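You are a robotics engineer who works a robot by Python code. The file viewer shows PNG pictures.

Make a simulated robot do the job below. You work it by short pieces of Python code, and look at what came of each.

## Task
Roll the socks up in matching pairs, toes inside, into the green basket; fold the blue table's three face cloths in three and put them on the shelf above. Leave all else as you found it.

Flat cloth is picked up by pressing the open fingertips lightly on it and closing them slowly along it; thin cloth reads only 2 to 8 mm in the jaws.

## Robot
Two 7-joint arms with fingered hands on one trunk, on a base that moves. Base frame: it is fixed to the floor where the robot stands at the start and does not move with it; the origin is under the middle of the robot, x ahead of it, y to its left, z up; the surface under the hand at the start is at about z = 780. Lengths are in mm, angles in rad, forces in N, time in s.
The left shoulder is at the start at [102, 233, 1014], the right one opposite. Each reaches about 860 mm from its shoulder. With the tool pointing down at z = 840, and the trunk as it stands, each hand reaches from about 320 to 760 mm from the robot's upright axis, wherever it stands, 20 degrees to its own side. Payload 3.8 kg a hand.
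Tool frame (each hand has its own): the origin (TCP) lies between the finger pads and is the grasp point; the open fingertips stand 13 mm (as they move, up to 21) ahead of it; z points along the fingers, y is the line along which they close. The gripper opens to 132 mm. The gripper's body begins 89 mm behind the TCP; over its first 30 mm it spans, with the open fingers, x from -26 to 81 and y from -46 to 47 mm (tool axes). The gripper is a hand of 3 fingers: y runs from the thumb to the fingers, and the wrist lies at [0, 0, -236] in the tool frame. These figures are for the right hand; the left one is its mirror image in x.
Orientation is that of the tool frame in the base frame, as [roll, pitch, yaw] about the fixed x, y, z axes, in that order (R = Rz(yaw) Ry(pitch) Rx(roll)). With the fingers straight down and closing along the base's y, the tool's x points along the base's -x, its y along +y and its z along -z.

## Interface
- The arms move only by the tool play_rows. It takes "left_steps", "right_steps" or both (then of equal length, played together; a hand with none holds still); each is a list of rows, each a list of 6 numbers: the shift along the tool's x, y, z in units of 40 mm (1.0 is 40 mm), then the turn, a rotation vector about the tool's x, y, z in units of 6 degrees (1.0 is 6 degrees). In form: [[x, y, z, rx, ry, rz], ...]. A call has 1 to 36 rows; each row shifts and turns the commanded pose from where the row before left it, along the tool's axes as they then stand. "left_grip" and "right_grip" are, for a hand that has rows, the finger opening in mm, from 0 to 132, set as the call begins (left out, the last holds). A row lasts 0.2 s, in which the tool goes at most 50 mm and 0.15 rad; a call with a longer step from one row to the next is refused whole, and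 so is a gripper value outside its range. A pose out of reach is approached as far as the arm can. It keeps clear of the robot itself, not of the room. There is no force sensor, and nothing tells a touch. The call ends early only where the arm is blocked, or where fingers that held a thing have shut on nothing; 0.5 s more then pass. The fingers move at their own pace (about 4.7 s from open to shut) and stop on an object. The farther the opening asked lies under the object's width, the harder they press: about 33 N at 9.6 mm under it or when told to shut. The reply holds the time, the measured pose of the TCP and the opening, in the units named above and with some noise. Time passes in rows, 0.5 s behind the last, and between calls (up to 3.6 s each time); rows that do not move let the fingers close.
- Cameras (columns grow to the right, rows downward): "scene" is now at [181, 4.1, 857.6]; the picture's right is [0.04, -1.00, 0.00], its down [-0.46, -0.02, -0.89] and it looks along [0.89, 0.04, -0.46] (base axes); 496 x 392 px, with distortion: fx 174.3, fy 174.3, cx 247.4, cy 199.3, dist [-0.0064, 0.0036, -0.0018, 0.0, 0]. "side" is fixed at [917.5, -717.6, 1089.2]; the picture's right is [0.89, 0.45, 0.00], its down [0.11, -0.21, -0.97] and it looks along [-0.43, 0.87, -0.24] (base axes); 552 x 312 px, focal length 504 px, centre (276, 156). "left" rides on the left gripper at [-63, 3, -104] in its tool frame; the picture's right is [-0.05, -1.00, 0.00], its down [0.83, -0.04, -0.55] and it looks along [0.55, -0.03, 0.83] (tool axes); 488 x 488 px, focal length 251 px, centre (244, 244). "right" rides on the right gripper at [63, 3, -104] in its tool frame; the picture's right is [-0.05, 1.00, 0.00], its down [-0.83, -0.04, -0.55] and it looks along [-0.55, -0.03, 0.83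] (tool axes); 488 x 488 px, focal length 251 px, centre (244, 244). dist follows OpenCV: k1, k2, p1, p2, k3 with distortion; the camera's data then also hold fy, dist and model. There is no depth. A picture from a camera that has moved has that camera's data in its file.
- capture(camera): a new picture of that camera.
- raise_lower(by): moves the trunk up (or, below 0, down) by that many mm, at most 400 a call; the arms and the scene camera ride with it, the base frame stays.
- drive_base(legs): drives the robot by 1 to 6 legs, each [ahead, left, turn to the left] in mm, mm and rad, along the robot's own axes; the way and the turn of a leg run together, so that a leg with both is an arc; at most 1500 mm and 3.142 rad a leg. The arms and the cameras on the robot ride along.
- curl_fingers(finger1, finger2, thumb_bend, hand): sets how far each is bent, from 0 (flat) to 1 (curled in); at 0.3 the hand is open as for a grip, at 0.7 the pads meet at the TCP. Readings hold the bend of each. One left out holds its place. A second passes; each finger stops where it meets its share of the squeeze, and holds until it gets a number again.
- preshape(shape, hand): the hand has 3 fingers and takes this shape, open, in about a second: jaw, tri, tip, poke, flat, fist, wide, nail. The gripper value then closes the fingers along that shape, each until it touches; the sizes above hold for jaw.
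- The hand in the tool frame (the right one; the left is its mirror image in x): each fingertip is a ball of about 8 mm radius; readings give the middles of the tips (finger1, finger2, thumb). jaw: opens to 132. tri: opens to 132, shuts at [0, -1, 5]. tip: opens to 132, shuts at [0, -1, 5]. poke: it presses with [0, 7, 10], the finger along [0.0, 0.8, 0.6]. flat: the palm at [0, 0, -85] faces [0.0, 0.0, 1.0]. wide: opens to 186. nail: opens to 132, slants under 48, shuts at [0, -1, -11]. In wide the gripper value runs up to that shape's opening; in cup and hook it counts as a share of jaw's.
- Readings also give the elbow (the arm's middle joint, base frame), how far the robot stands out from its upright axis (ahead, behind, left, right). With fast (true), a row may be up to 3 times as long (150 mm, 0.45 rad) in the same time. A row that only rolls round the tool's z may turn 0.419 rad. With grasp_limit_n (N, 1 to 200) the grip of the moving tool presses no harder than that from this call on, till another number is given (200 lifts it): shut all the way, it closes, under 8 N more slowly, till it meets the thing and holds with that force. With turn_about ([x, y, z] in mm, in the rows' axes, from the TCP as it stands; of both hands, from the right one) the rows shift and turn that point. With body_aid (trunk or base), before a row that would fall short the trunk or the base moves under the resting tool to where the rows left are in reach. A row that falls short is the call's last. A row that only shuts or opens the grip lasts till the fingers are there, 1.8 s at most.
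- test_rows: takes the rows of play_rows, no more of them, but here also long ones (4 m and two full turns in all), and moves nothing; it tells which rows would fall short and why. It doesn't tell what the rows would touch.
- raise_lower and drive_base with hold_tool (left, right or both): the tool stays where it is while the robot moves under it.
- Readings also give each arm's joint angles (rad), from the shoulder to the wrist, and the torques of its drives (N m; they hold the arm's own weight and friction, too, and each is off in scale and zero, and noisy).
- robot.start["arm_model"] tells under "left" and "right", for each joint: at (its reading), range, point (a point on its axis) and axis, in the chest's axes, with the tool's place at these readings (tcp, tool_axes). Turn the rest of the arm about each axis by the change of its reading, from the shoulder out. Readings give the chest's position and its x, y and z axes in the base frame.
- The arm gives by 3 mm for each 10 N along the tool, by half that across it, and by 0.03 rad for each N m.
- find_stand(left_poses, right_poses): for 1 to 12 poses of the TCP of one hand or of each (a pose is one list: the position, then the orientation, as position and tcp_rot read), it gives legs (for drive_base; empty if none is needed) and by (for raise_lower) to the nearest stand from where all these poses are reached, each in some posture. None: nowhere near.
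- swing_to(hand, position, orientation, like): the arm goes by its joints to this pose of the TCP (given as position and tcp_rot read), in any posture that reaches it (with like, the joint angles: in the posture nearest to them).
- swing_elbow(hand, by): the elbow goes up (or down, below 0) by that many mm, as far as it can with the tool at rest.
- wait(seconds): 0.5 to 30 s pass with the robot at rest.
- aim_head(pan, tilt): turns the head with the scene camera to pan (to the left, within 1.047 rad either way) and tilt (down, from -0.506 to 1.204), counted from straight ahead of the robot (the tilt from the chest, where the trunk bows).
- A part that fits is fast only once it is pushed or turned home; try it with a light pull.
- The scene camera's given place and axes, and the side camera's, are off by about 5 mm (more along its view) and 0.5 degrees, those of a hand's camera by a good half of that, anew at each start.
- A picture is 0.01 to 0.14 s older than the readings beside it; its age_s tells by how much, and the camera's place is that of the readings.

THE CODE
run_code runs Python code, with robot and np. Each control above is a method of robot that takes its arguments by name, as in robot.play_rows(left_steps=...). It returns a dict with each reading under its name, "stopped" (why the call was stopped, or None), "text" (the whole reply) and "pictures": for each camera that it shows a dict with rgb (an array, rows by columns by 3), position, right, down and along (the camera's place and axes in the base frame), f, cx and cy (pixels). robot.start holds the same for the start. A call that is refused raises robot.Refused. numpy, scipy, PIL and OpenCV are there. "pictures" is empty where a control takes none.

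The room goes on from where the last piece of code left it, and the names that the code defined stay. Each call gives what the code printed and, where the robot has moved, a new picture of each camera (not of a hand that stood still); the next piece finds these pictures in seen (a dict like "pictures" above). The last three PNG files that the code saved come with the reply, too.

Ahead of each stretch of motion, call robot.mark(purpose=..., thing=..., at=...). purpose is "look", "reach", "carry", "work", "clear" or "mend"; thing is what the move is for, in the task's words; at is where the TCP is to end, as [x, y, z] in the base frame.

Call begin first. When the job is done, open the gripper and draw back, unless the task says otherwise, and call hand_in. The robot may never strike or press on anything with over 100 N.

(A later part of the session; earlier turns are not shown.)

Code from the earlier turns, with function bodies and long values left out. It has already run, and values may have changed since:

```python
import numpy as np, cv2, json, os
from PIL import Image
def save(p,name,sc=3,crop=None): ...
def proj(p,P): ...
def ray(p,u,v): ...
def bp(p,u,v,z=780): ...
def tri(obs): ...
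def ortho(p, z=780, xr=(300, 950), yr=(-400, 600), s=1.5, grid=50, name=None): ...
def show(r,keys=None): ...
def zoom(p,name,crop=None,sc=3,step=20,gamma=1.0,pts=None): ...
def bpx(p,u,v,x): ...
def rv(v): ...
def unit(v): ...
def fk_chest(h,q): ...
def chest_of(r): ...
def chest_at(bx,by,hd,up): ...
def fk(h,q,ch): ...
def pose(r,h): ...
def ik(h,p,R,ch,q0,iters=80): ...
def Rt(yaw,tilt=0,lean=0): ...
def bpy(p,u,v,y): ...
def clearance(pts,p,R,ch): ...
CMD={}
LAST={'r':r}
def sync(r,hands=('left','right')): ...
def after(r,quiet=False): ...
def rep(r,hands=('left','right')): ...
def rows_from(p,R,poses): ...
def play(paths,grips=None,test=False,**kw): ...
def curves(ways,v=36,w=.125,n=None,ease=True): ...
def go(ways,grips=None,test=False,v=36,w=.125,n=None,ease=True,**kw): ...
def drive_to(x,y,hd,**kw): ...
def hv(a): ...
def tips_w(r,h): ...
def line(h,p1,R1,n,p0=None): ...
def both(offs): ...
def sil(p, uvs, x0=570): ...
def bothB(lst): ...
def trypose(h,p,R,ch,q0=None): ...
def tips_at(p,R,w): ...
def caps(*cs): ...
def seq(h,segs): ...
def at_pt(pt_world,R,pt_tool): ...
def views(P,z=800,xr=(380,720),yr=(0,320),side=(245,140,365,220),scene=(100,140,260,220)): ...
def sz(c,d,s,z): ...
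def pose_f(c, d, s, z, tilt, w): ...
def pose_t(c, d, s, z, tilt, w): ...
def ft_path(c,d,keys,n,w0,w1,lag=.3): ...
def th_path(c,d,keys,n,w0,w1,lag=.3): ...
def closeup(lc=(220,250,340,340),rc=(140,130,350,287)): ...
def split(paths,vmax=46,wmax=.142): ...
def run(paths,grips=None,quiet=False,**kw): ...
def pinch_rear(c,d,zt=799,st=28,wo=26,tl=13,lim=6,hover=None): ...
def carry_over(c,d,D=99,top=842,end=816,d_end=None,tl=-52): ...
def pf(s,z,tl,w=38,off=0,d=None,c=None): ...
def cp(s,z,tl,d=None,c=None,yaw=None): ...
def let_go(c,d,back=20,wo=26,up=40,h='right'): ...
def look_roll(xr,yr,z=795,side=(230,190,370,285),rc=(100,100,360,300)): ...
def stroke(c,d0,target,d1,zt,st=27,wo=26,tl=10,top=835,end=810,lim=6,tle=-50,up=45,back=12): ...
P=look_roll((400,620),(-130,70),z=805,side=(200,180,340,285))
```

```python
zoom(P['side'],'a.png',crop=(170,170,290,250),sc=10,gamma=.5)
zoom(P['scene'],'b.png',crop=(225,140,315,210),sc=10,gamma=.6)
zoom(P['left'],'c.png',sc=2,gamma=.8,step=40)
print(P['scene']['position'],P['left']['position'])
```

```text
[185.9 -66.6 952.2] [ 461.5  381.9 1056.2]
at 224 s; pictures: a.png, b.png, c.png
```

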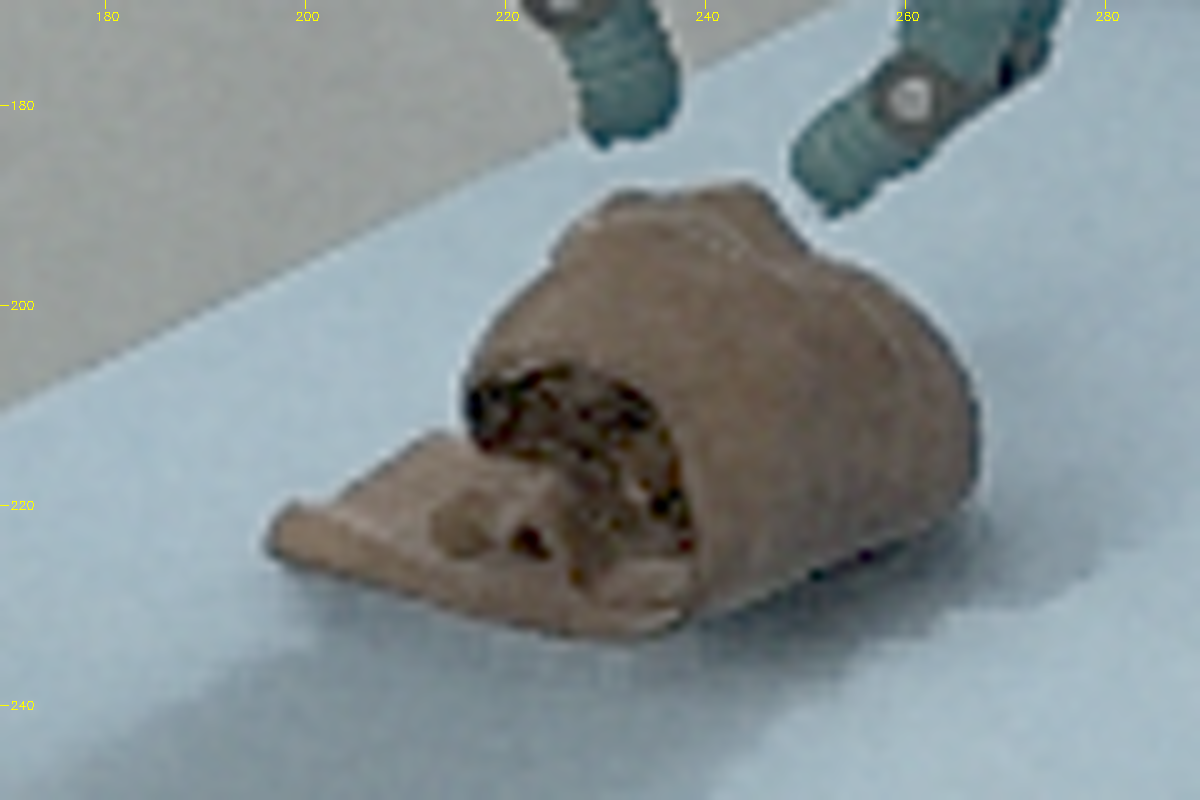

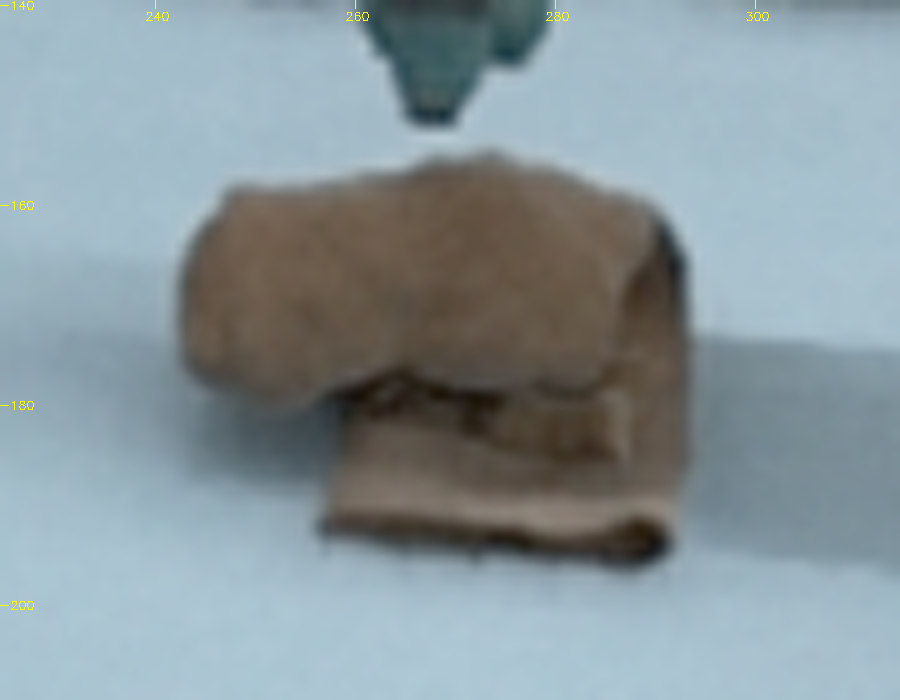

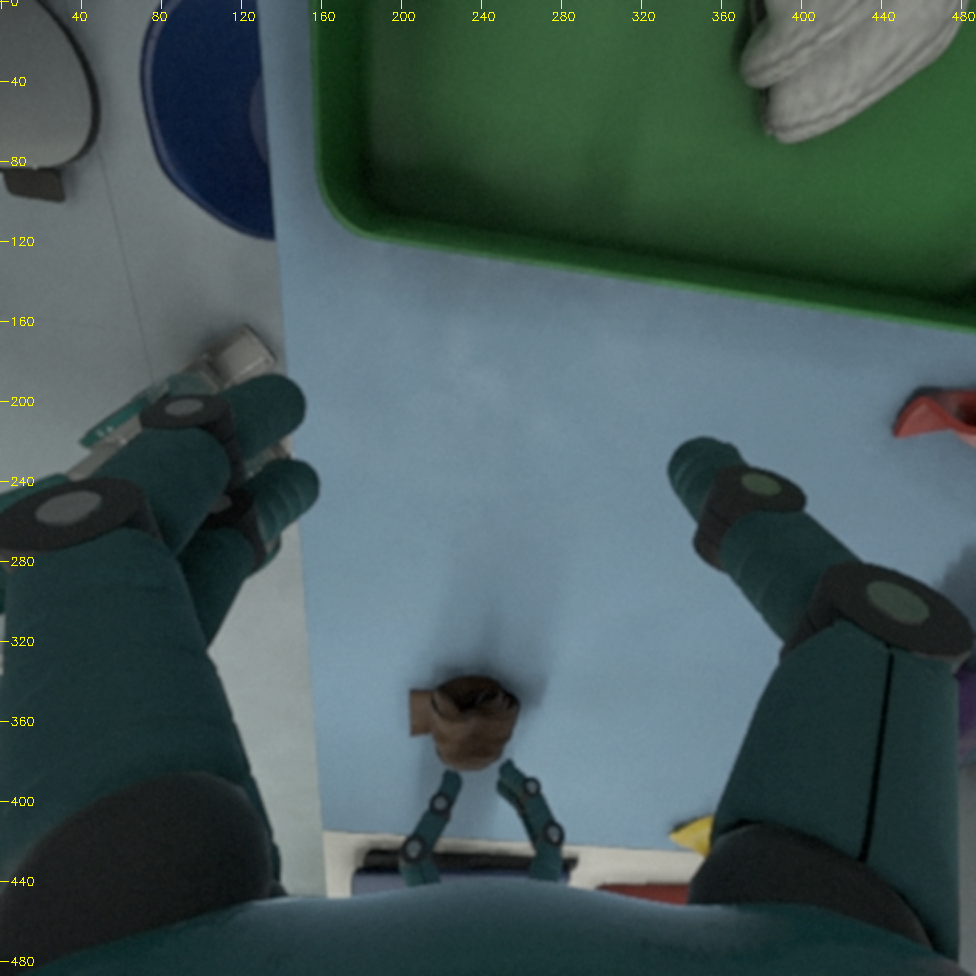

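```python
r=LAST['r'];ch=chest_of(r)
for tl in (10,16,22,28):
    for yaw in (2,):
        q,e,c=trypose('left',[503,-29,806],Rt(yaw,tl),ch);print('pick',tl,yaw,np.round(q,2),round(e,1),round(c))
for p,yaw,tl in [((530,465,885),20,-16),((500,455,830),20,-38),((480,450,819),20,-44),((480,450,819),10,-44),((500,440,950),20,0)]:
    q,e,c=trypose('left',p,Rt(yaw,tl),ch);print('place',p,yaw,tl,np.round(q,2),round(e,1),round(c))
for b in [(60,0,0.,100),(90,10,0,100),(90,10,0,40)]:
    ch2=chest_at(*b);print(b)
    for tl in (16,28):
        q,e,c=trypose('left',[503,-29,806],Rt(2,tl),ch2);print(' pick',tl,np.round(q,2),round(e,1),round(c))
    for p,yaw,tl in [((530,465,885),20,-16),((500,455,830),20,-38),((480,450,819),20,-44),((480,450,819),5,-44),((500,440,950),20,0)]:
        q,e,c=trypose('left',p,Rt(yaw,tl),ch2);print(' place',p,yaw,tl,np.round(q,2),round(e,1),round(c))
print([ (j['range']) for j in robot.start['arm_model']['left']['joints']] if 'joints' in robot.start['arm_model']['left'] else robot.start['arm_model']['left'])
a=ortho(P['left'],z=800,xr=(380,740),yr=(330,560),s=2.5,grid=20,name='a.png')
```

```text
pick 10 2 [ 2.02 -0.13 -1.45  0.54 -1.41  1.57 -2.63] 0.0 94
pick 16 2 [ 2.04 -0.36 -1.38  0.05 -1.46  1.7  -2.89] 16.4 42
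pick 22 2 [ 2.03 -0.3  -1.42  0.15 -1.39  1.77 -2.84] 40.5 54
pick 28 2 [ 2.02 -0.31 -1.38  0.12 -1.41  1.85 -2.86] 65.6 51
place (530, 465, 885) 20 -16 [ 1.93  0.49 -1.29  0.19 -1.53  1.29 -2.98] 99.1 222
place (500, 455, 830) 20 -38 [ 1.73  1.02 -1.49  1.29 -1.87  0.69 -2.53] 0.0 291
place (480, 450, 819) 20 -44 [ 1.63  1.1  -1.46  1.47 -2.16  0.61 -2.29] 0.0 298
place (480, 450, 819) 10 -44 [ 1.73  1.13 -1.63  1.4  -1.82  0.41 -2.67] 0.0 303
place (500, 440, 950) 20 0 [ 2.07  0.43 -1.31  0.05 -1.57  1.66 -2.98] 136.0 218
(60, 0, 0.0, 100)
 pick 16 [ 1.8   0.48 -1.47  1.34 -1.31  1.45 -1.91] 0.0 204
 pick 28 [ 1.8   0.38 -1.51  1.06 -1.1   1.57 -2.11] 0.0 193
 place (530, 465, 885) 20 -16 [ 1.34  1.81 -1.18  1.92 -1.62  1.13 -2.26] 0.0 331
 place (500, 455, 830) 20 -38 [ 1.05  1.9  -1.26  2.29 -2.53  0.82 -1.5 ] 0.0 245
 place (480, 450, 819) 20 -44 [ 0.65  1.9  -0.98  2.38 -2.84  0.89 -1.24] 5.1 213
 place (480, 450, 819) 5 -44 [ 1.16  2.   -1.59  2.33 -2.84  0.56 -1.33] 84.2 241
 place (500, 440, 950) 20 0 [ 1.52  1.75 -1.13  1.78 -1.34  1.54 -2.37] 0.0 343
(90, 10, 0, 100)
 pick 16 [ 1.8   0.48 -1.47  1.45 -1.32  1.42 -1.8 ] 0.0 183
 pick 28 [ 1.79  0.41 -1.49  1.21 -1.12  1.53 -2.  ] 0.0 197
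 place (530, 465, 885) 20 -16 [ 1.31  1.89 -1.18  2.05 -1.63  1.09 -2.2 ] 0.0 319
 place (500, 455, 830) 20 -38 [ 1.02  1.96 -1.28  2.4  -2.62  0.84 -1.4 ] 0.0 220
 place (480, 450, 819) 20 -44 [ 0.5   1.95 -0.9   2.47 -2.84  0.93 -1.14] 51.0 187
 place (480, 450, 819) 5 -44 [ 1.75  2.08 -2.23  2.41 -2.84  0.6  -1.4 ] 109.8 216
 place (500, 440, 950) 20 0 [ 1.46  1.83 -1.08  1.92 -1.31  1.51 -2.31] 0.0 335
(90, 10, 0, 40)
 pick 16 [ 2.05  0.59 -1.45  1.59 -1.23  1.47 -1.7 ] 0.0 173
 pick 28 [ 2.03  0.54 -1.48  1.39 -1.03  1.54 -1.87] 0.0 191
 place (530, 465, 885) 20 -16 [ 1.49  2.06 -1.07  2.1  -1.47  1.2  -2.27] 0.0 327
 place (500, 455, 830) 20 -38 [ 1.26  2.23 -1.26  2.49 -2.39  0.78 -1.52] 16.9 232
 place (480, 450, 819) 20 -44 [ 1.52  2.25 -1.65  2.49 -2.77  0.85 -1.36] 109.9 231
 place (480, 450, 819) 5 -44 [ 1.89  2.39 -2.    2.49 -2.61  0.56 -1.9 ] 30.2 234
 place (500, 440, 950) 20 0 [ 1.6   1.95 -0.91  1.93 -1.21  1.67 -2.32] 0.0 342
{'at': [2.29947, 1.53886, -1.37008, 1.91288, -1.20864, 1.7106, -0.6648], 'range': [[-1.15192, 2.96706], [-0.40143, 2.56563], [-2.56563, 2.56563], [0.03491, 2.51327], [-2.86234, 2.86234], [-2.00713, 2.00713], [-3.00197, 3.00197]], 'point': [[20.0, 173.9, 0.0], [35.2, 232.9, 32.5], [58.7, 314.0, 79.5], [130.1, 487.7, 208.2], [184.8, 431.3, 269.7], [274.7, 273.0, 358.1], [303.7, 273.2, 311.4]], 'axis': [[0.0, -0.9553, -0.2955], [-0.6659, -0.2205, 0.7127], [-0.2431, -0.8391, -0.4867], [0.7932, 0.1168, -0.5977], [-0.4444, 0.782, -0.4369], [0.6704, 0.6139, 0.4168], [-0.5265, -0.0023, 0.8502]], 'slides': [False, False, False, False, False, False, False], 'tcp': [399.1, 273.6, 157.2], 'tool_axes': [[-0.8502, 0.0039, -0.5264], [0.0021, 1.0, 0.004], [0.5265, 0.0023, -0.8502]]}
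at 224 s; pictures: a.png
```

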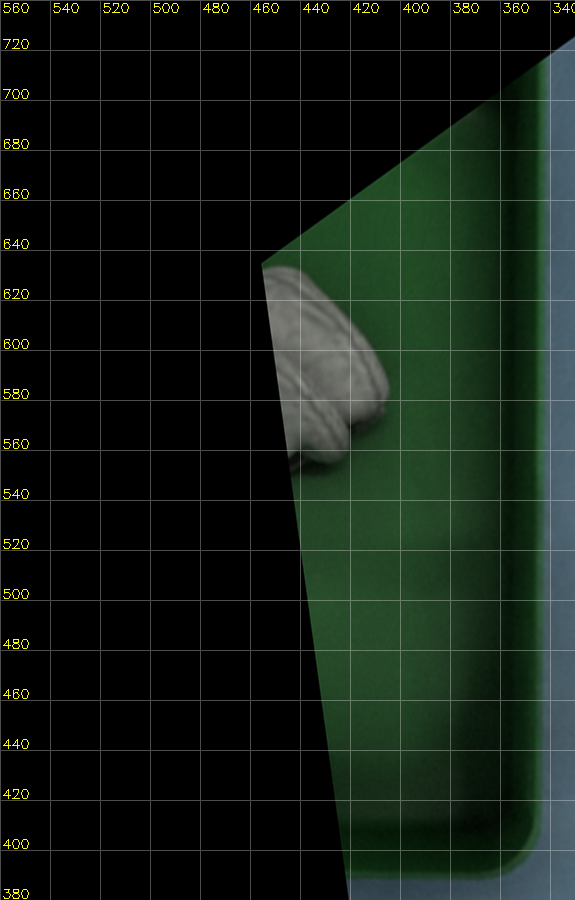

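```python
B1=(100,10,0.)
ch2=chest_at(*B1,100)
for h,p,R in [('left',(503,-32,808),Rt(2,16)),('left',(503,-32,900),Rt(5,12)),('left',(490,200,955),Rt(50,0)),('left',(482,420,900),Rt(90,-12)),('left',(482,490,819),Rt(90,-44)),('left',(482,470,930),Rt(90,-30)),
              ('right',(760,-170,920),Rt(270,0,-30)),('left',(720,290,920),Rt(90,0,30))]:
    q,e,c=trypose(h,p,R,ch2);print(h,p,np.round(q,2),round(e,1),round(c),np.round(ik(h,np.array(p,float),R,ch2,q,5)[3][3]))
def to_now(p,R,B):
    # the pose that, riding along, becomes (p,R) once the base stands at B
    bx,by,bh=LAST['r']['robot x, y, heading'];A=rv([0,0,bh-B[2]])
    return A@(np.array(p,float)-[B[0],B[1],0])+[bx,by,0],A@R
for h,p,R in [('left',(505,50,925),Rt(35,5)),('right',(640,-200,925),Rt(300,0,-10))]:
    pp,RR=to_now(p,R,B1);print(h,pp,trypose(h,pp,RR,chest_of(LAST['r'])))
```

```text
left (503, -32, 808) [ 1.8   0.48 -1.47  1.49 -1.33  1.42 -1.77] 0.0 173 [ 486.  251. 1096.]
left (503, -32, 900) [ 1.99  0.57 -1.44  1.6  -1.21  1.45 -1.64] 0.0 160 [ 483.  261. 1165.]
left (490, 200, 955) [ 1.91  1.34 -1.32  2.19 -1.31  1.51 -1.  ] 0.0 176 [ 375.  476. 1201.]
left (482, 420, 900) [ 1.5   1.78 -1.22  2.16 -1.56  1.51 -0.8 ] 0.0 280 [ 249.  550. 1187.]
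left (482, 490, 819) [ 1.65  1.5  -1.79  2.13 -2.11  1.68 -0.46] 0.0 232 [ 328.  522. 1154.]
left (482, 470, 930) [ 1.74  1.75 -1.46  2.19 -1.76  1.73 -0.74] 0.0 274 [ 261.  544. 1197.]
right (760, -170, 920) [ 1.8   1.02 -1.38  1.56 -1.91  1.18 -0.53] 0.0 290 [ 440. -389. 1149.]
left (720, 290, 920) [ 1.63  1.31 -1.24  1.76 -1.9   1.16 -0.65] 0.0 307 [ 377.  487. 1143.]
left [327.26 117.05 925.  ] (array([ 2.04,  0.9 , -1.37,  1.97, -1.32,  1.45, -1.03]), np.float64(2.5949847393313404e-13), np.float64(148.7101602913126))
right [580.49 -11.79 925.  ] (array([ 1.86,  1.28, -1.3 ,  1.82, -1.49,  1.38, -1.13]), np.float64(5.278031135559146e-13), np.float64(303.4740254443252))
at 224 s; pictures: none, as the robot has not moved
```

```python
B1=(100,-10,0.)
robot.mark(purpose='reach',thing='brown pair of socks (rolled)',at=[503,-32,808])
pl=to_now((520,60,930),Rt(60,3),B1);pr=to_now((640,-215,925),Rt(295,0,-10),B1)
p0,R0=CMD['right']
W={'left':[((CMD['left'][0]+pl[0])/2,Rt(140,0)),pl],'right':[(p0+[25,0,45],Rt(350,2,-4)),pr]}
r=run(curves(W,v=36,w=.14),{'left':94,'right':70})
r=drive_to(*B1);rep(r)
print(r['trunk travel left (down, up)'],r['chest position'])
```

```text
left t 226.6 pos [322.7 149.9 929.9] err [ 0.16 -0.36 -0.1 ] rot [-0.16  0.01  0.16] w 92.5 tips [[-12.0, 54.5, 4.7], [11.9, 55.2, 5.0], [0.0, -56.0, 3.6]] 
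    q [1.782, 0.902, -1.049, 1.997, -1.477, 1.698, -0.607] tq [14.0, 3.16, 6.5, -0.43, -0.09, -0.04, 0.01] elb [113.0, 368.8, 1114.1]
right t 226.6 pos [578.3  -7.3 923.8] err [ 0.65  0.38 -1.2 ] rot [-0.11  0.2   0.13] w 69.0 tips [[11.9, 42.4, 5.0], [-12.9, 42.9, 4.3], [-0.3, -44.3, 4.1]] 
    q [2.421, 1.22, -2.084, 1.82, -1.243, 1.004, -1.093] tq [13.85, -0.1, 5.56, -1.23, -0.23, -0.12, 0.01] elb [503.0, -317.2, 1264.0]
base [103.1, -10.2, 0.013]
left t 228.8 pos [518.   62.7 930.3] err [0. 0. 0.] rot [0. 0. 0.] w 92.5 tips [[-12.0, 54.5, 4.7], [11.9, 55.2, 5.0], [0.0, -56.0, 3.6]] 
    q [1.784, 0.904, -1.047, 1.997, -1.475, 1.698, -0.606] tq [13.06, 4.03, 6.72, -0.17, -0.16, -0.16, 0.04] elb [468.0, 362.1, 1115.0]
right t 228.8 pos [ 639.9 -211.2  924. ] err [0. 0. 0.] rot [0. 0. 0.] w 69.0 tips [[11.9, 42.4, 5.0], [-12.9, 42.9, 4.3], [-0.3, -44.3, 4.1]] 
    q [2.423, 1.222, -2.082, 1.822, -1.243, 1.004, -1.093] tq [13.68, -0.23, 5.85, -1.49, -0.26, -0.07, 0.01] elb [404.1, -424.9, 1264.1]
[-405.0, 76.0] [130.0, -10.3, 1106.2]
at 229 s; pictures: scene, right, left, side
```

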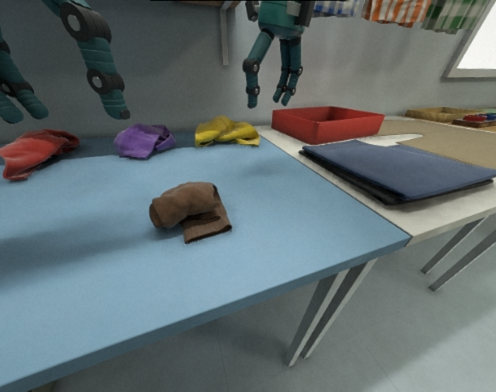

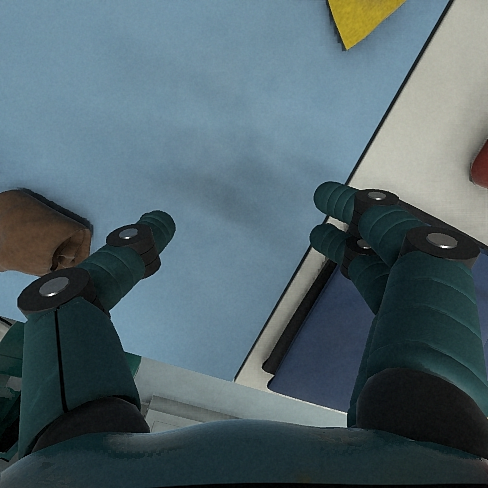

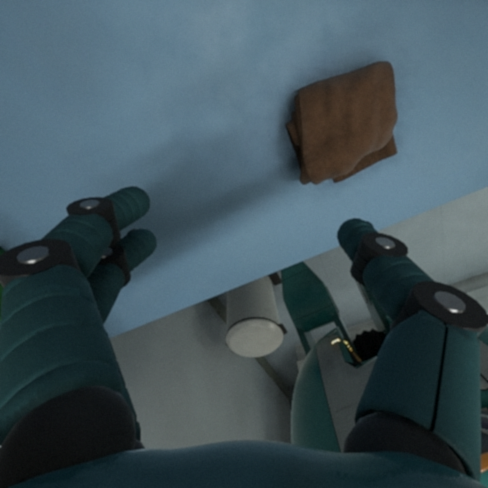

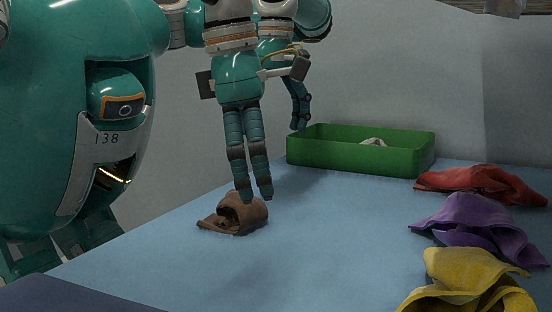

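```python
a=ortho(seen['left'],z=812,xr=(420,600),yr=(-120,60),s=4,grid=20);b=ortho(seen['left'],z=788,xr=(420,600),yr=(-120,60),s=4,grid=20)
Image.fromarray((255*(np.hstack([a,b])/255.)**.6).astype(np.uint8)).save('a.png');print(seen['left']['position'])
zoom(seen['scene'],'b.png',crop=(135,165,250,255),sc=8,gamma=.6)
```

```text
[ 576.6   38.9 1035.3]
at 229 s; pictures: a.png, b.png
```

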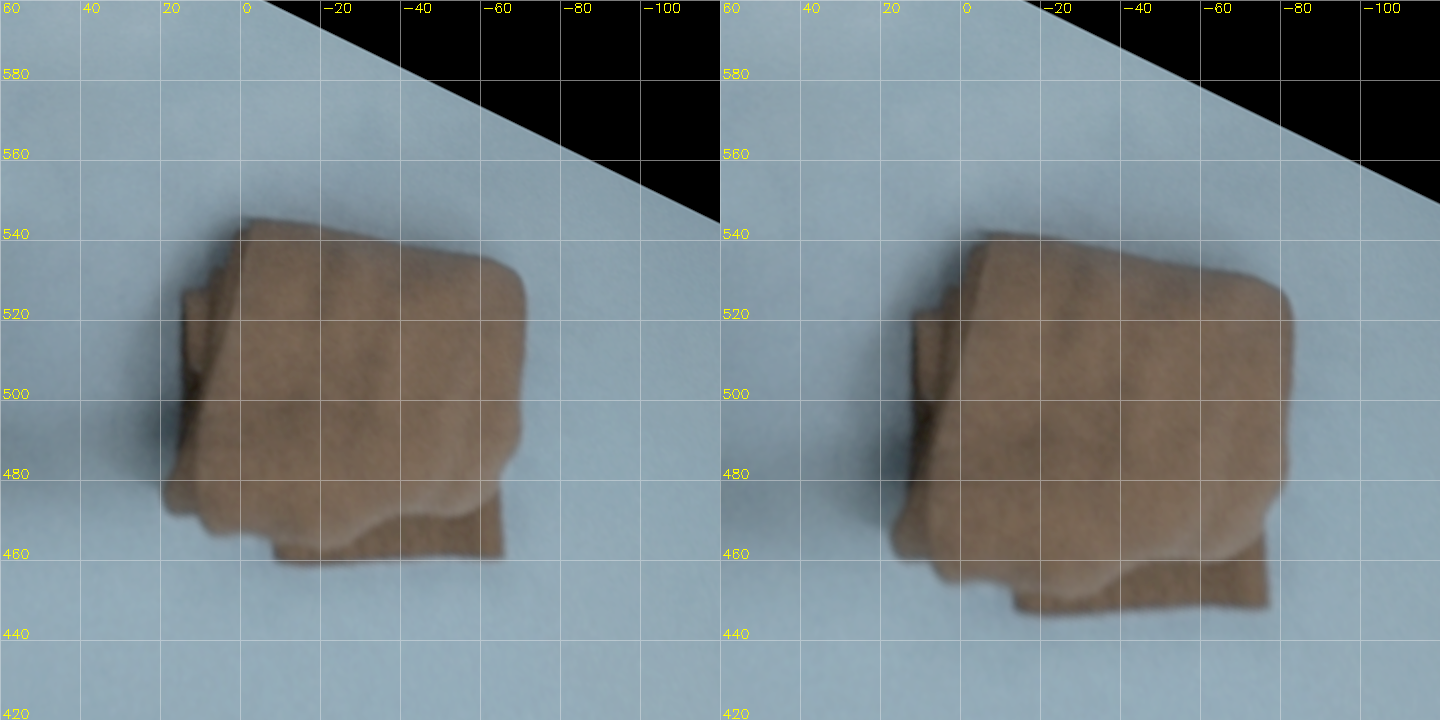

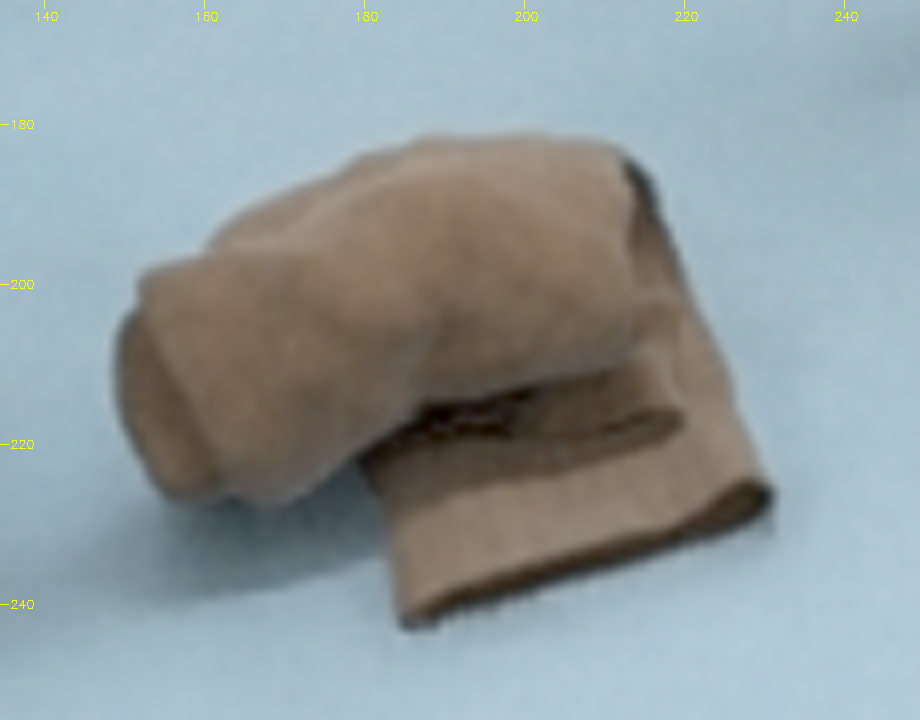

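```python
robot.mark(purpose='reach',thing='brown pair of socks (rolled)',at=[503,-29,804])
W={'left':[((508,-10,895),Rt(15,12)),((506,-29,850),Rt(-3,16)),((503,-29,811),Rt(-4,16))],
   'right':[((700,-195,922),Rt(280,0,-20)),((735,-182,920),Rt(273,0,-27)),((755,-175,918),Rt(270,0,-30))]}
r=run(curves(W,v=22,w=.13))
A=[(np.array([503,-29,811-7*min(1,(i+1)/11)]),Rt(-4,16)) for i in range(14)]
r=run({'left':A},{'left':18},grasp_limit_n=8)
P=caps('left','right','scene','side')
zoom(P['scene'],'a.png',crop=(110,110,280,260),sc=6,gamma=.6);zoom(P['side'],'b.png',crop=(170,160,310,260),sc=7,gamma=.6)
```

```text
left t 231.8 pos [503.5 -28.5 810.9] err [ 0.5  0.5 -0.1] rot [ 0.02 -0.11  0.03] w 92.5 tips [[-12.0, 54.5, 4.7], [11.9, 55.2, 5.0], [0.0, -56.0, 3.6]] 
    q [1.672, 0.508, -1.194, 1.581, -1.539, 1.67, -1.803] tq [14.97, 3.29, 6.83, 1.26, 0.07, -0.1, 0.03] elb [487.1, 255.1, 1035.0]
right t 231.8 pos [ 756.2 -174.4  917.9] err [ 1.2  0.6 -0.1] rot [ 0.05 -0.09 -0.25] w 69.0 tips [[11.9, 42.4, 5.0], [-12.9, 42.9, 4.3], [-0.3, -44.3, 4.1]] 
    q [2.393, 0.974, -2.161, 1.642, -1.625, 0.77, -0.347] tq [15.99, 2.0, 5.14, -1.99, -0.46, -0.18, 0.0] elb [447.0, -357.9, 1261.0]
left t 235.9 pos [504.2 -28.4 804.3] err [1.2 0.6 0.3] rot [ 0.02 -0.11  0.03] w 16.5 tips [[-11.6, 13.0, 5.2], [12.2, 12.0, 4.5], [-0.5, -22.5, 4.4]] 
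    q [1.663, 0.504, -1.201, 1.574, -1.55, 1.662, -1.81] tq [14.49, 2.5, 6.36, 1.36, 0.17, -0.02, 0.0] elb [485.9, 255.0, 1032.0]
at 236 s; pictures: scene, right, left, side, a.png, b.png
```

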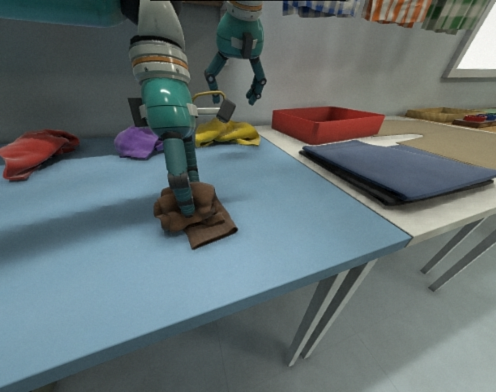

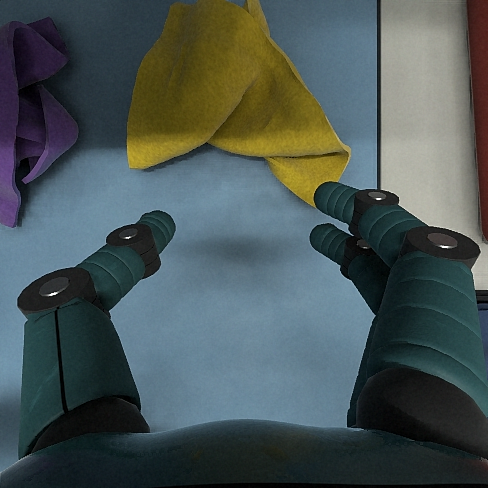

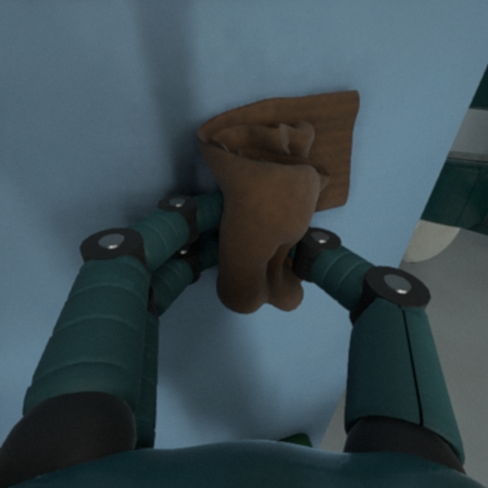

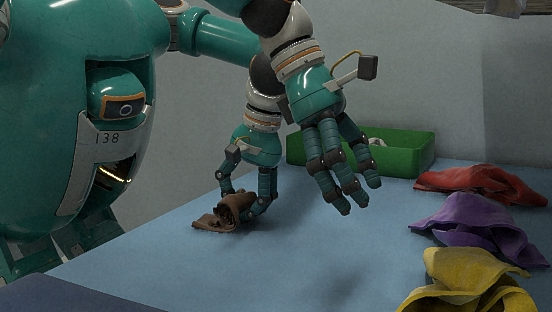

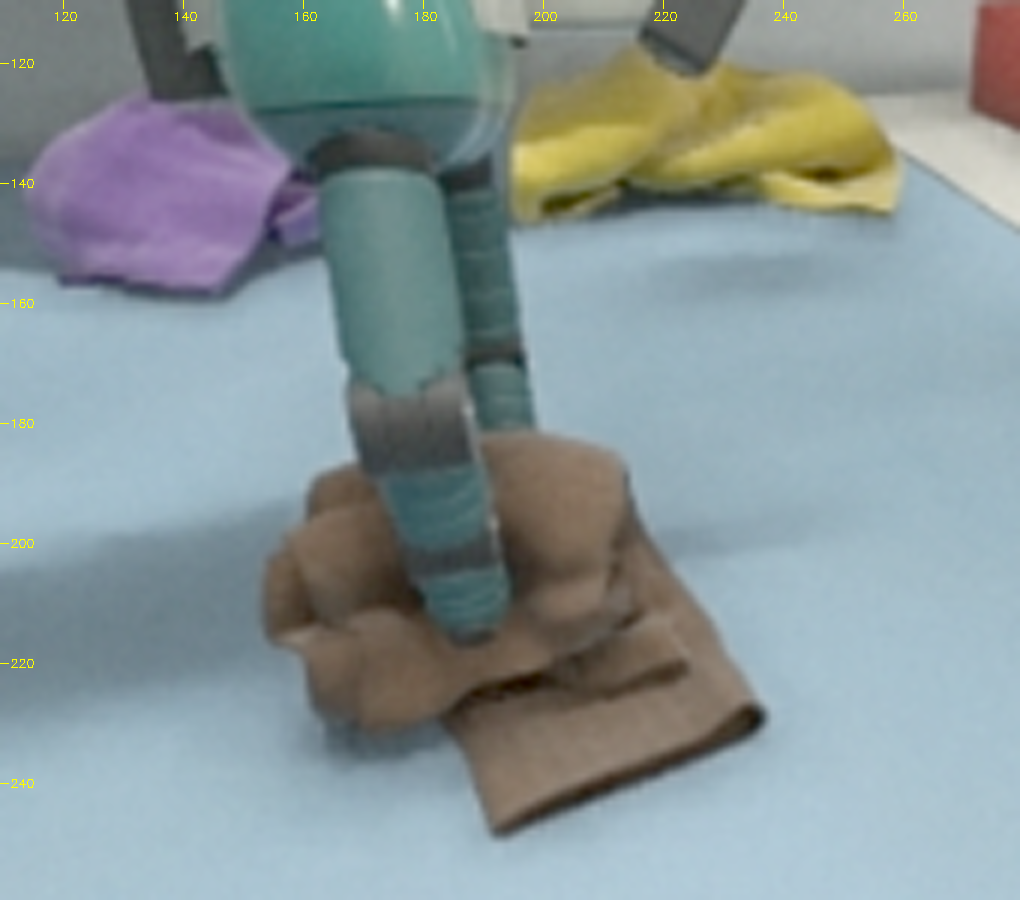

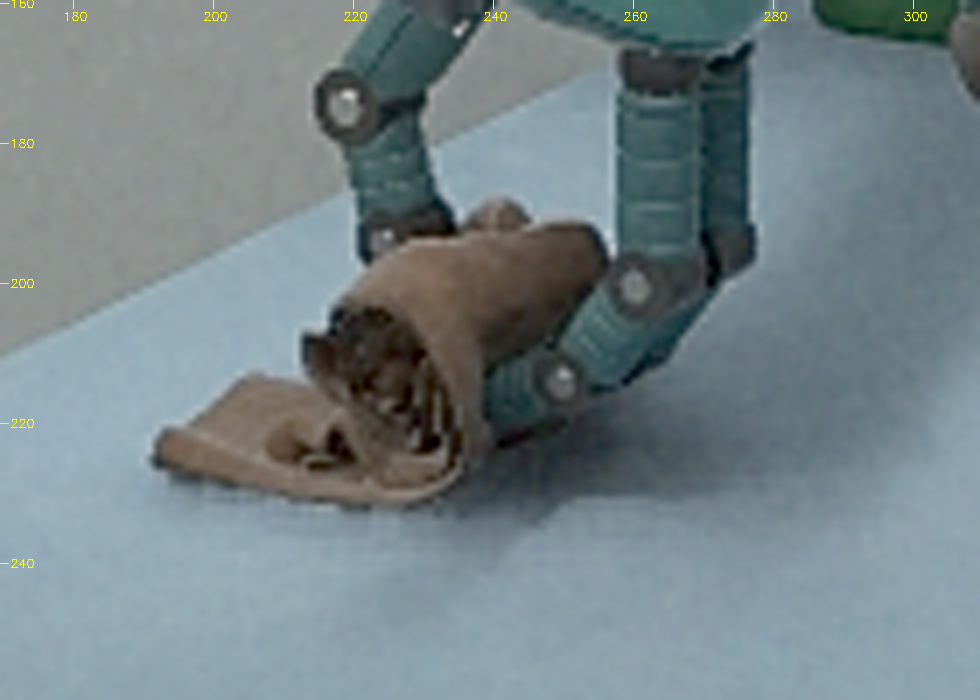

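```python
robot.mark(purpose='carry',thing='brown pair of socks (rolled) into the green basket',at=[482,492,819])
W={'left':[((501,-27,840),Rt(-3,8)),((497,20,905),Rt(12,-4)),((490,200,952),Rt(52,-12)),((483,385,952),Rt(86,-16)),((482,432,925),Rt(90,-16)),((482,440,900),Rt(90,-16))]}
r=run(curves(W,v=30,w=.12))
P=caps('left','scene','side')
zoom(P['left'],'a.png',sc=2,gamma=.7,step=40);zoom(P['side'],'b.png',crop=(260,60,450,190),sc=6,gamma=.6)
```

```text
left t 240.6 pos [483.2 440.7 899.5] err [ 1.2  0.7 -0.5] rot [-0.19 -0.12  0.  ] w 16.3 tips [[-11.6, 13.0, 5.2], [12.2, 12.0, 4.5], [-0.5, -22.5, 4.4]] 
    q [1.471, 1.866, -1.148, 2.166, -1.618, 1.518, -0.862] tq [6.8, 6.5, 6.35, -1.04, -0.34, 0.07, 0.06] elb [238.0, 534.1, 1190.2]
at 241 s; pictures: scene, left, side, a.png, b.png
```

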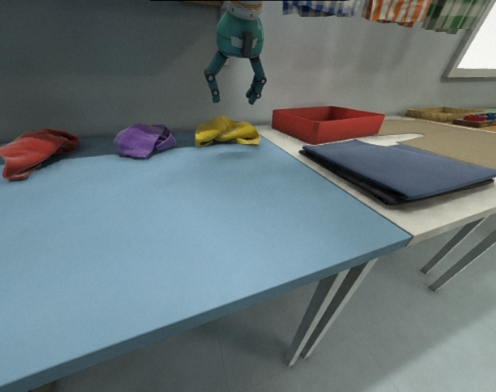

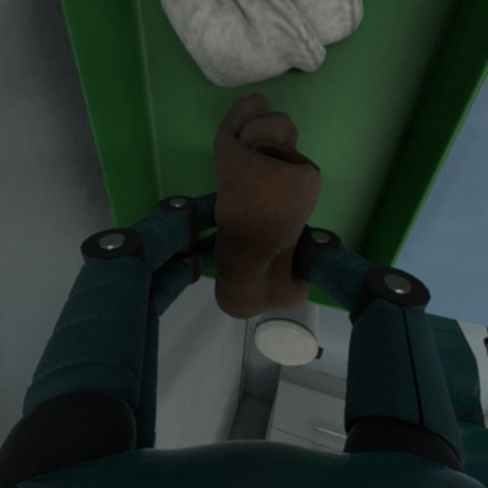

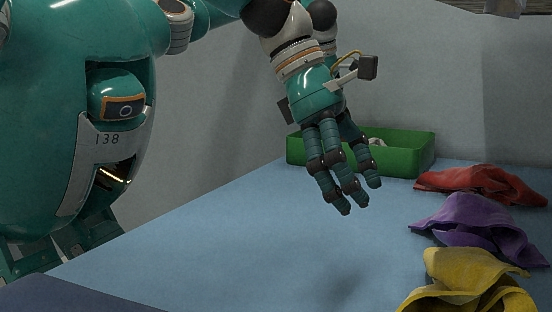

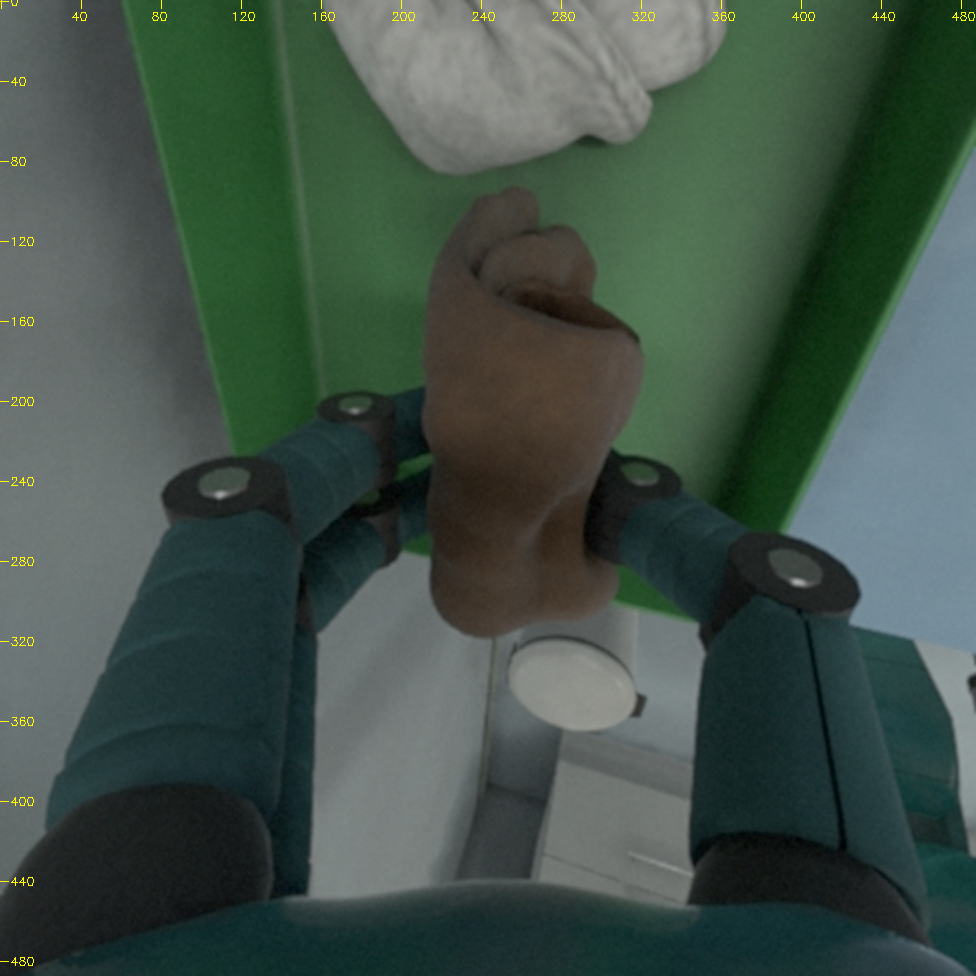

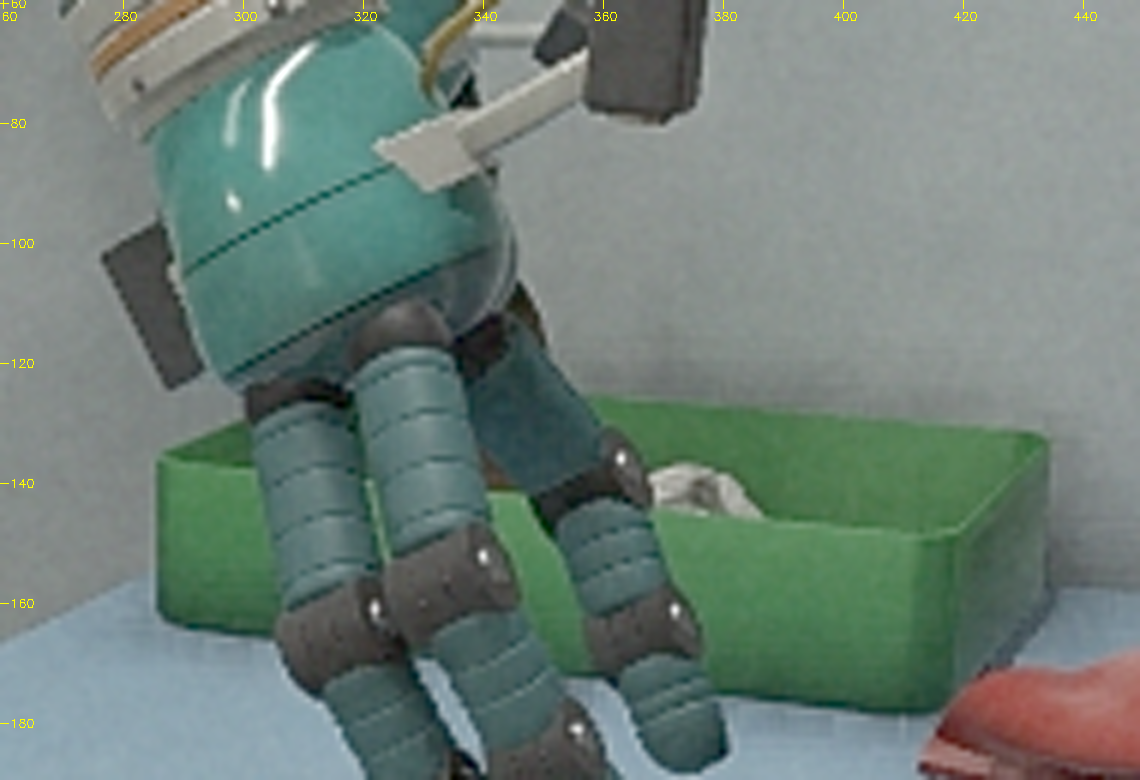

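```python
p=P['left']
for n,u,v,z in [('floor +y',140,40,784),('floor +y',158,190,784),('rim +y',65,10,849),('rim +y',115,220,849),('floor -y',430,60,784),('floor -y',365,235,784),('rim -y',485,80,849),('rim -y',392,262,849),('white',228,86,795),('white',315,70,795),('cuff',256,94,820),('cuff',256,94,835),('near rim',205,276,849),('near rim',345,309,849)]:
    print(n,np.round(bp(p,u,v,z)))
```

```text
floor +y [566. 564. 784.]
floor +y [442. 567. 784.]
rim +y [572. 565. 849.]
rim +y [439. 568. 849.]
floor -y [561. 358. 784.]
floor -y [433. 358. 784.]
rim -y [550. 351. 849.]
rim -y [451. 354. 849.]
white [540. 487. 795.]
white [552. 427. 795.]
cuff [537. 459. 820.]
cuff [538. 456. 835.]
near rim [400. 487. 849.]
near rim [401. 370. 849.]
at 241 s; pictures: none, as the robot has not moved
```

```python
W={'left':[((470,436,878),Rt(90,-16)),((467,458,852),Rt(90,-24)),((466,492,830),Rt(90,-36)),((466,500,824),Rt(90,-39)),((466,486,817),Rt(90,-44))]}
r=run(curves(W,v=10,w=.1))
P=caps('left')
zoom(P['left'],'a.png',sc=2,gamma=.6,step=40)
```

```text
left t 248.6 pos [467.4 486.2 816.5] err [ 1.4  0.2 -0.5] rot [-0.21  0.15  0.01] w 16.3 tips [[-11.6, 13.0, 5.2], [12.2, 12.0, 4.5], [0.2, -20.8, 3.3]] 
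    q [1.321, 1.599, -1.356, 2.206, -2.196, 1.78, -0.531] tq [6.97, 8.18, 5.7, 0.61, -0.33, 0.47, 0.02] elb [298.0, 525.8, 1123.0]
at 249 s; pictures: scene, left, side, a.png
```

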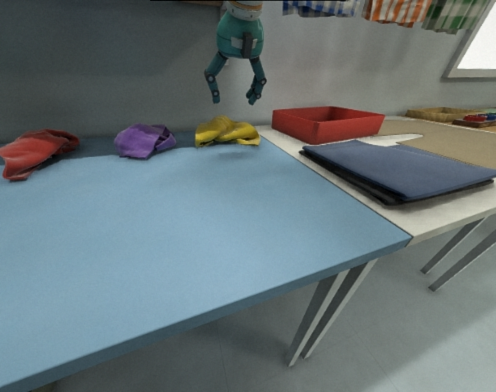

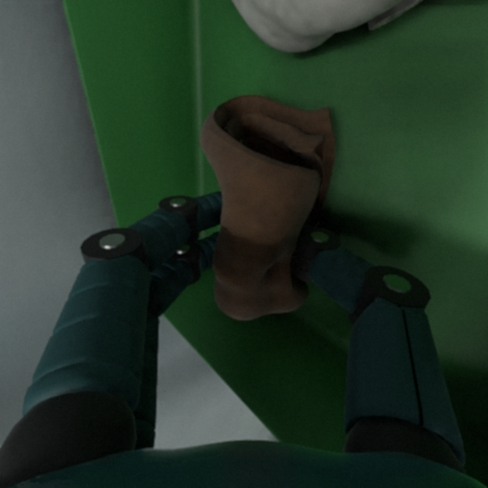

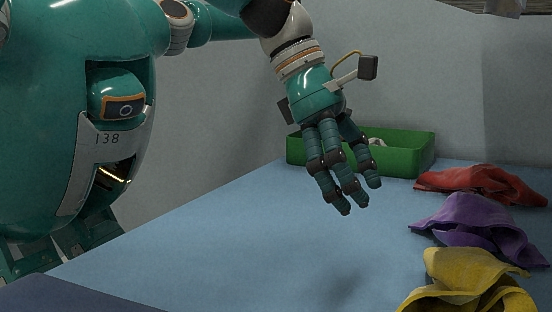

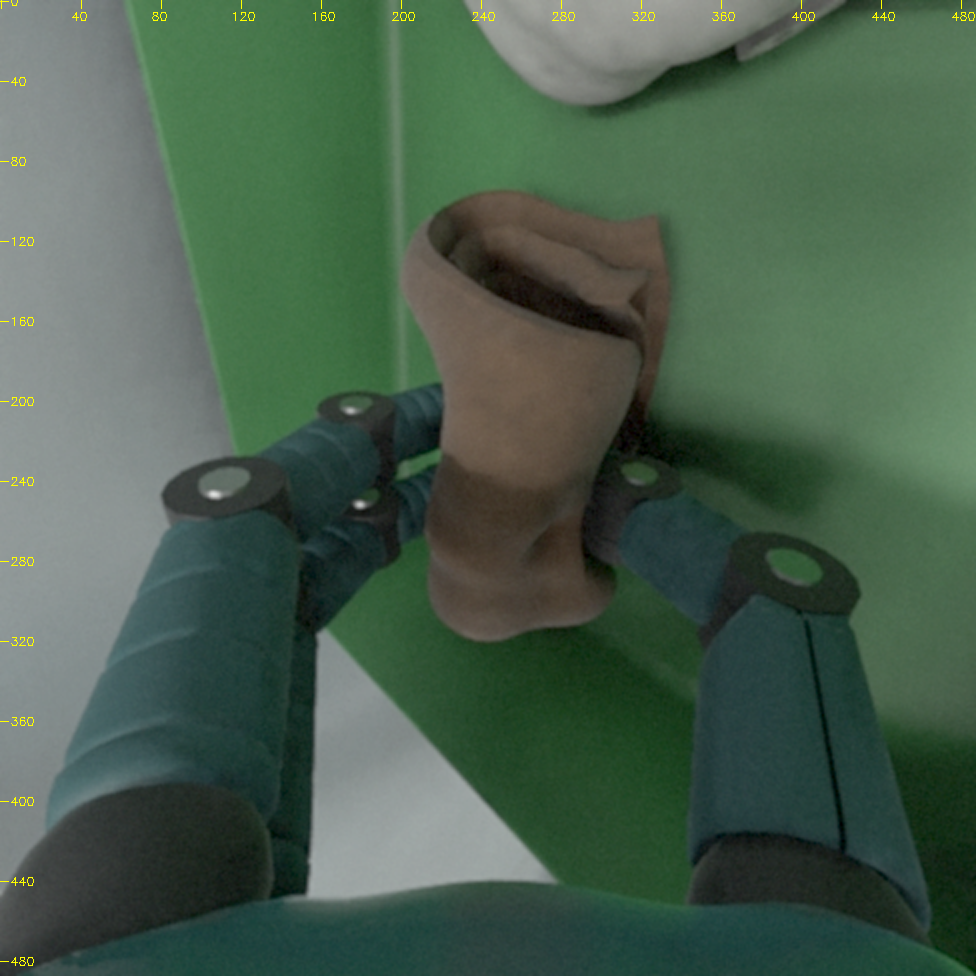

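```python
robot.mark(purpose='clear',thing='brown pair of socks in the green basket',at=[470,440,935])
A=th_path((466,473),270,[(0,0,800,-44),(.5,16,799,-42),(1,32,800,-36)],11,16,80)
keep=CMD['left'];CMD['left']=A[-1]
Bq=curves({'left':[(A[-1][0]+[0,-5,30],Rt(90,-28)),((476,462,935),Rt(90,-12,4))]},v=18,w=.1)['left'];CMD['left']=keep
r=run({'left':A+Bq},{'left':80})
P=caps('left','side')
zoom(P['left'],'a.png',sc=2,gamma=.6,step=40)
```

```text
left t 253.5 pos [477.4 462.3 934.9] err [ 1.4  0.3 -0.1] rot [ 0.03 -0.02  0.17] w 82.6 tips [[-12.2, 48.0, 6.2], [12.3, 48.2, 5.5], [0.4, -49.8, 4.3]] 
    q [1.475, 2.028, -1.115, 2.149, -1.501, 1.414, -1.031] tq [4.54, 6.39, 6.11, -1.58, -0.36, -0.04, 0.03] elb [191.0, 532.0, 1217.0]
at 253 s; pictures: scene, left, side, a.png
```

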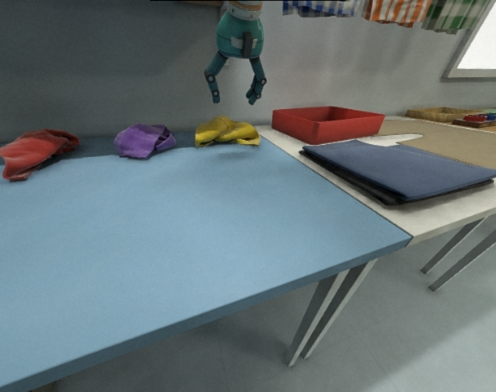

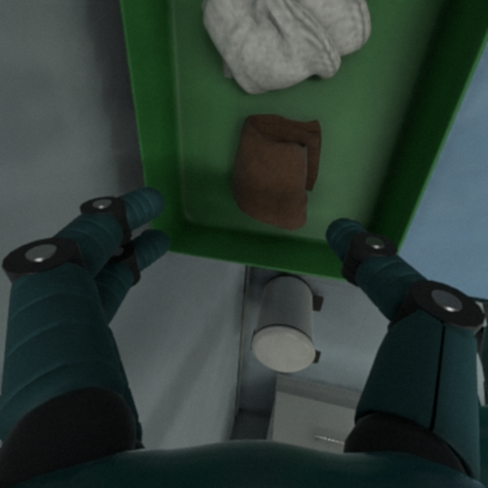

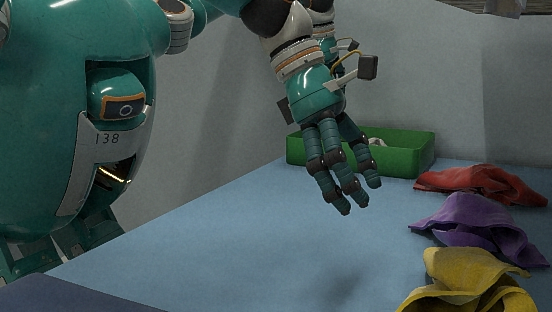

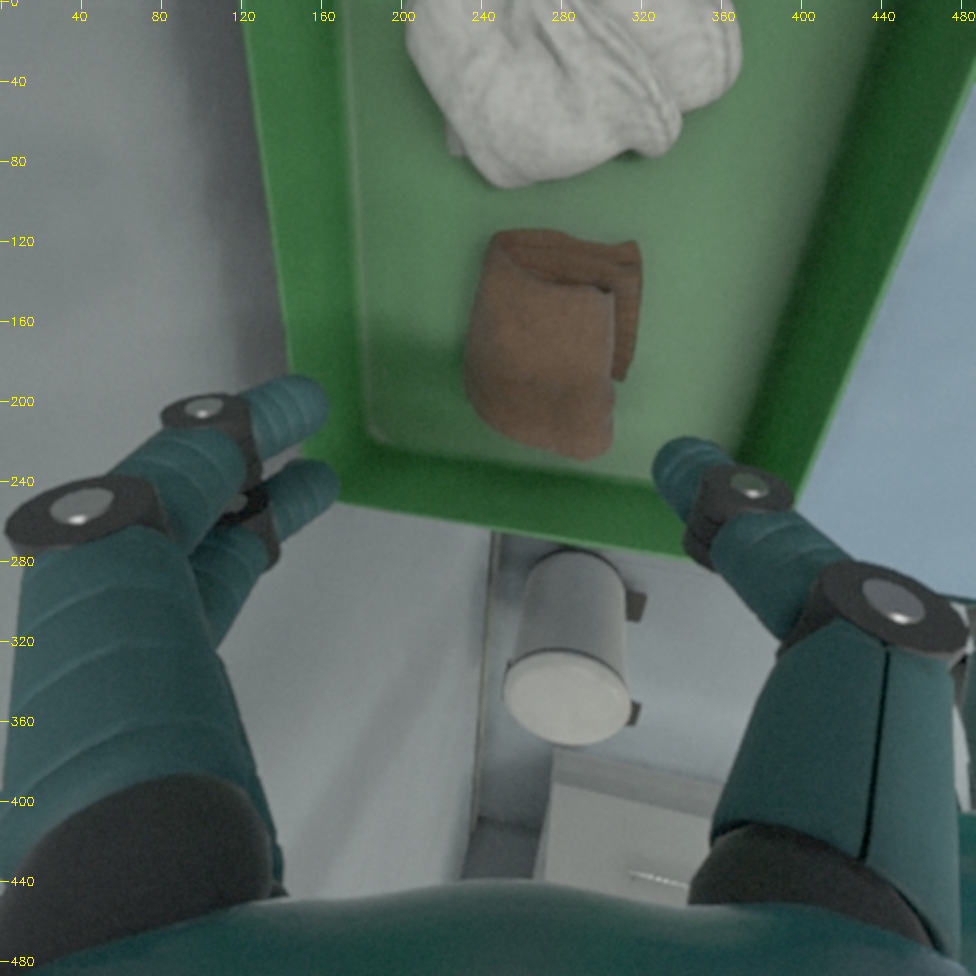

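```python
P=caps('right','scene','side');Y0=P
zoom(P['right'],'a.png',crop=(100,0,390,230),sc=4.5,gamma=.55)
zoom(P['scene'],'b.png',crop=(0,100,280,195),sc=6,gamma=.7)
zoom(P['side'],'c.png',crop=(380,150,552,312),sc=6,gamma=.6)
print(P['right']['position'])
```

```text
[ 758.7 -176.7 1040.2]
at 253 s; pictures: a.png, b.png, c.png
```

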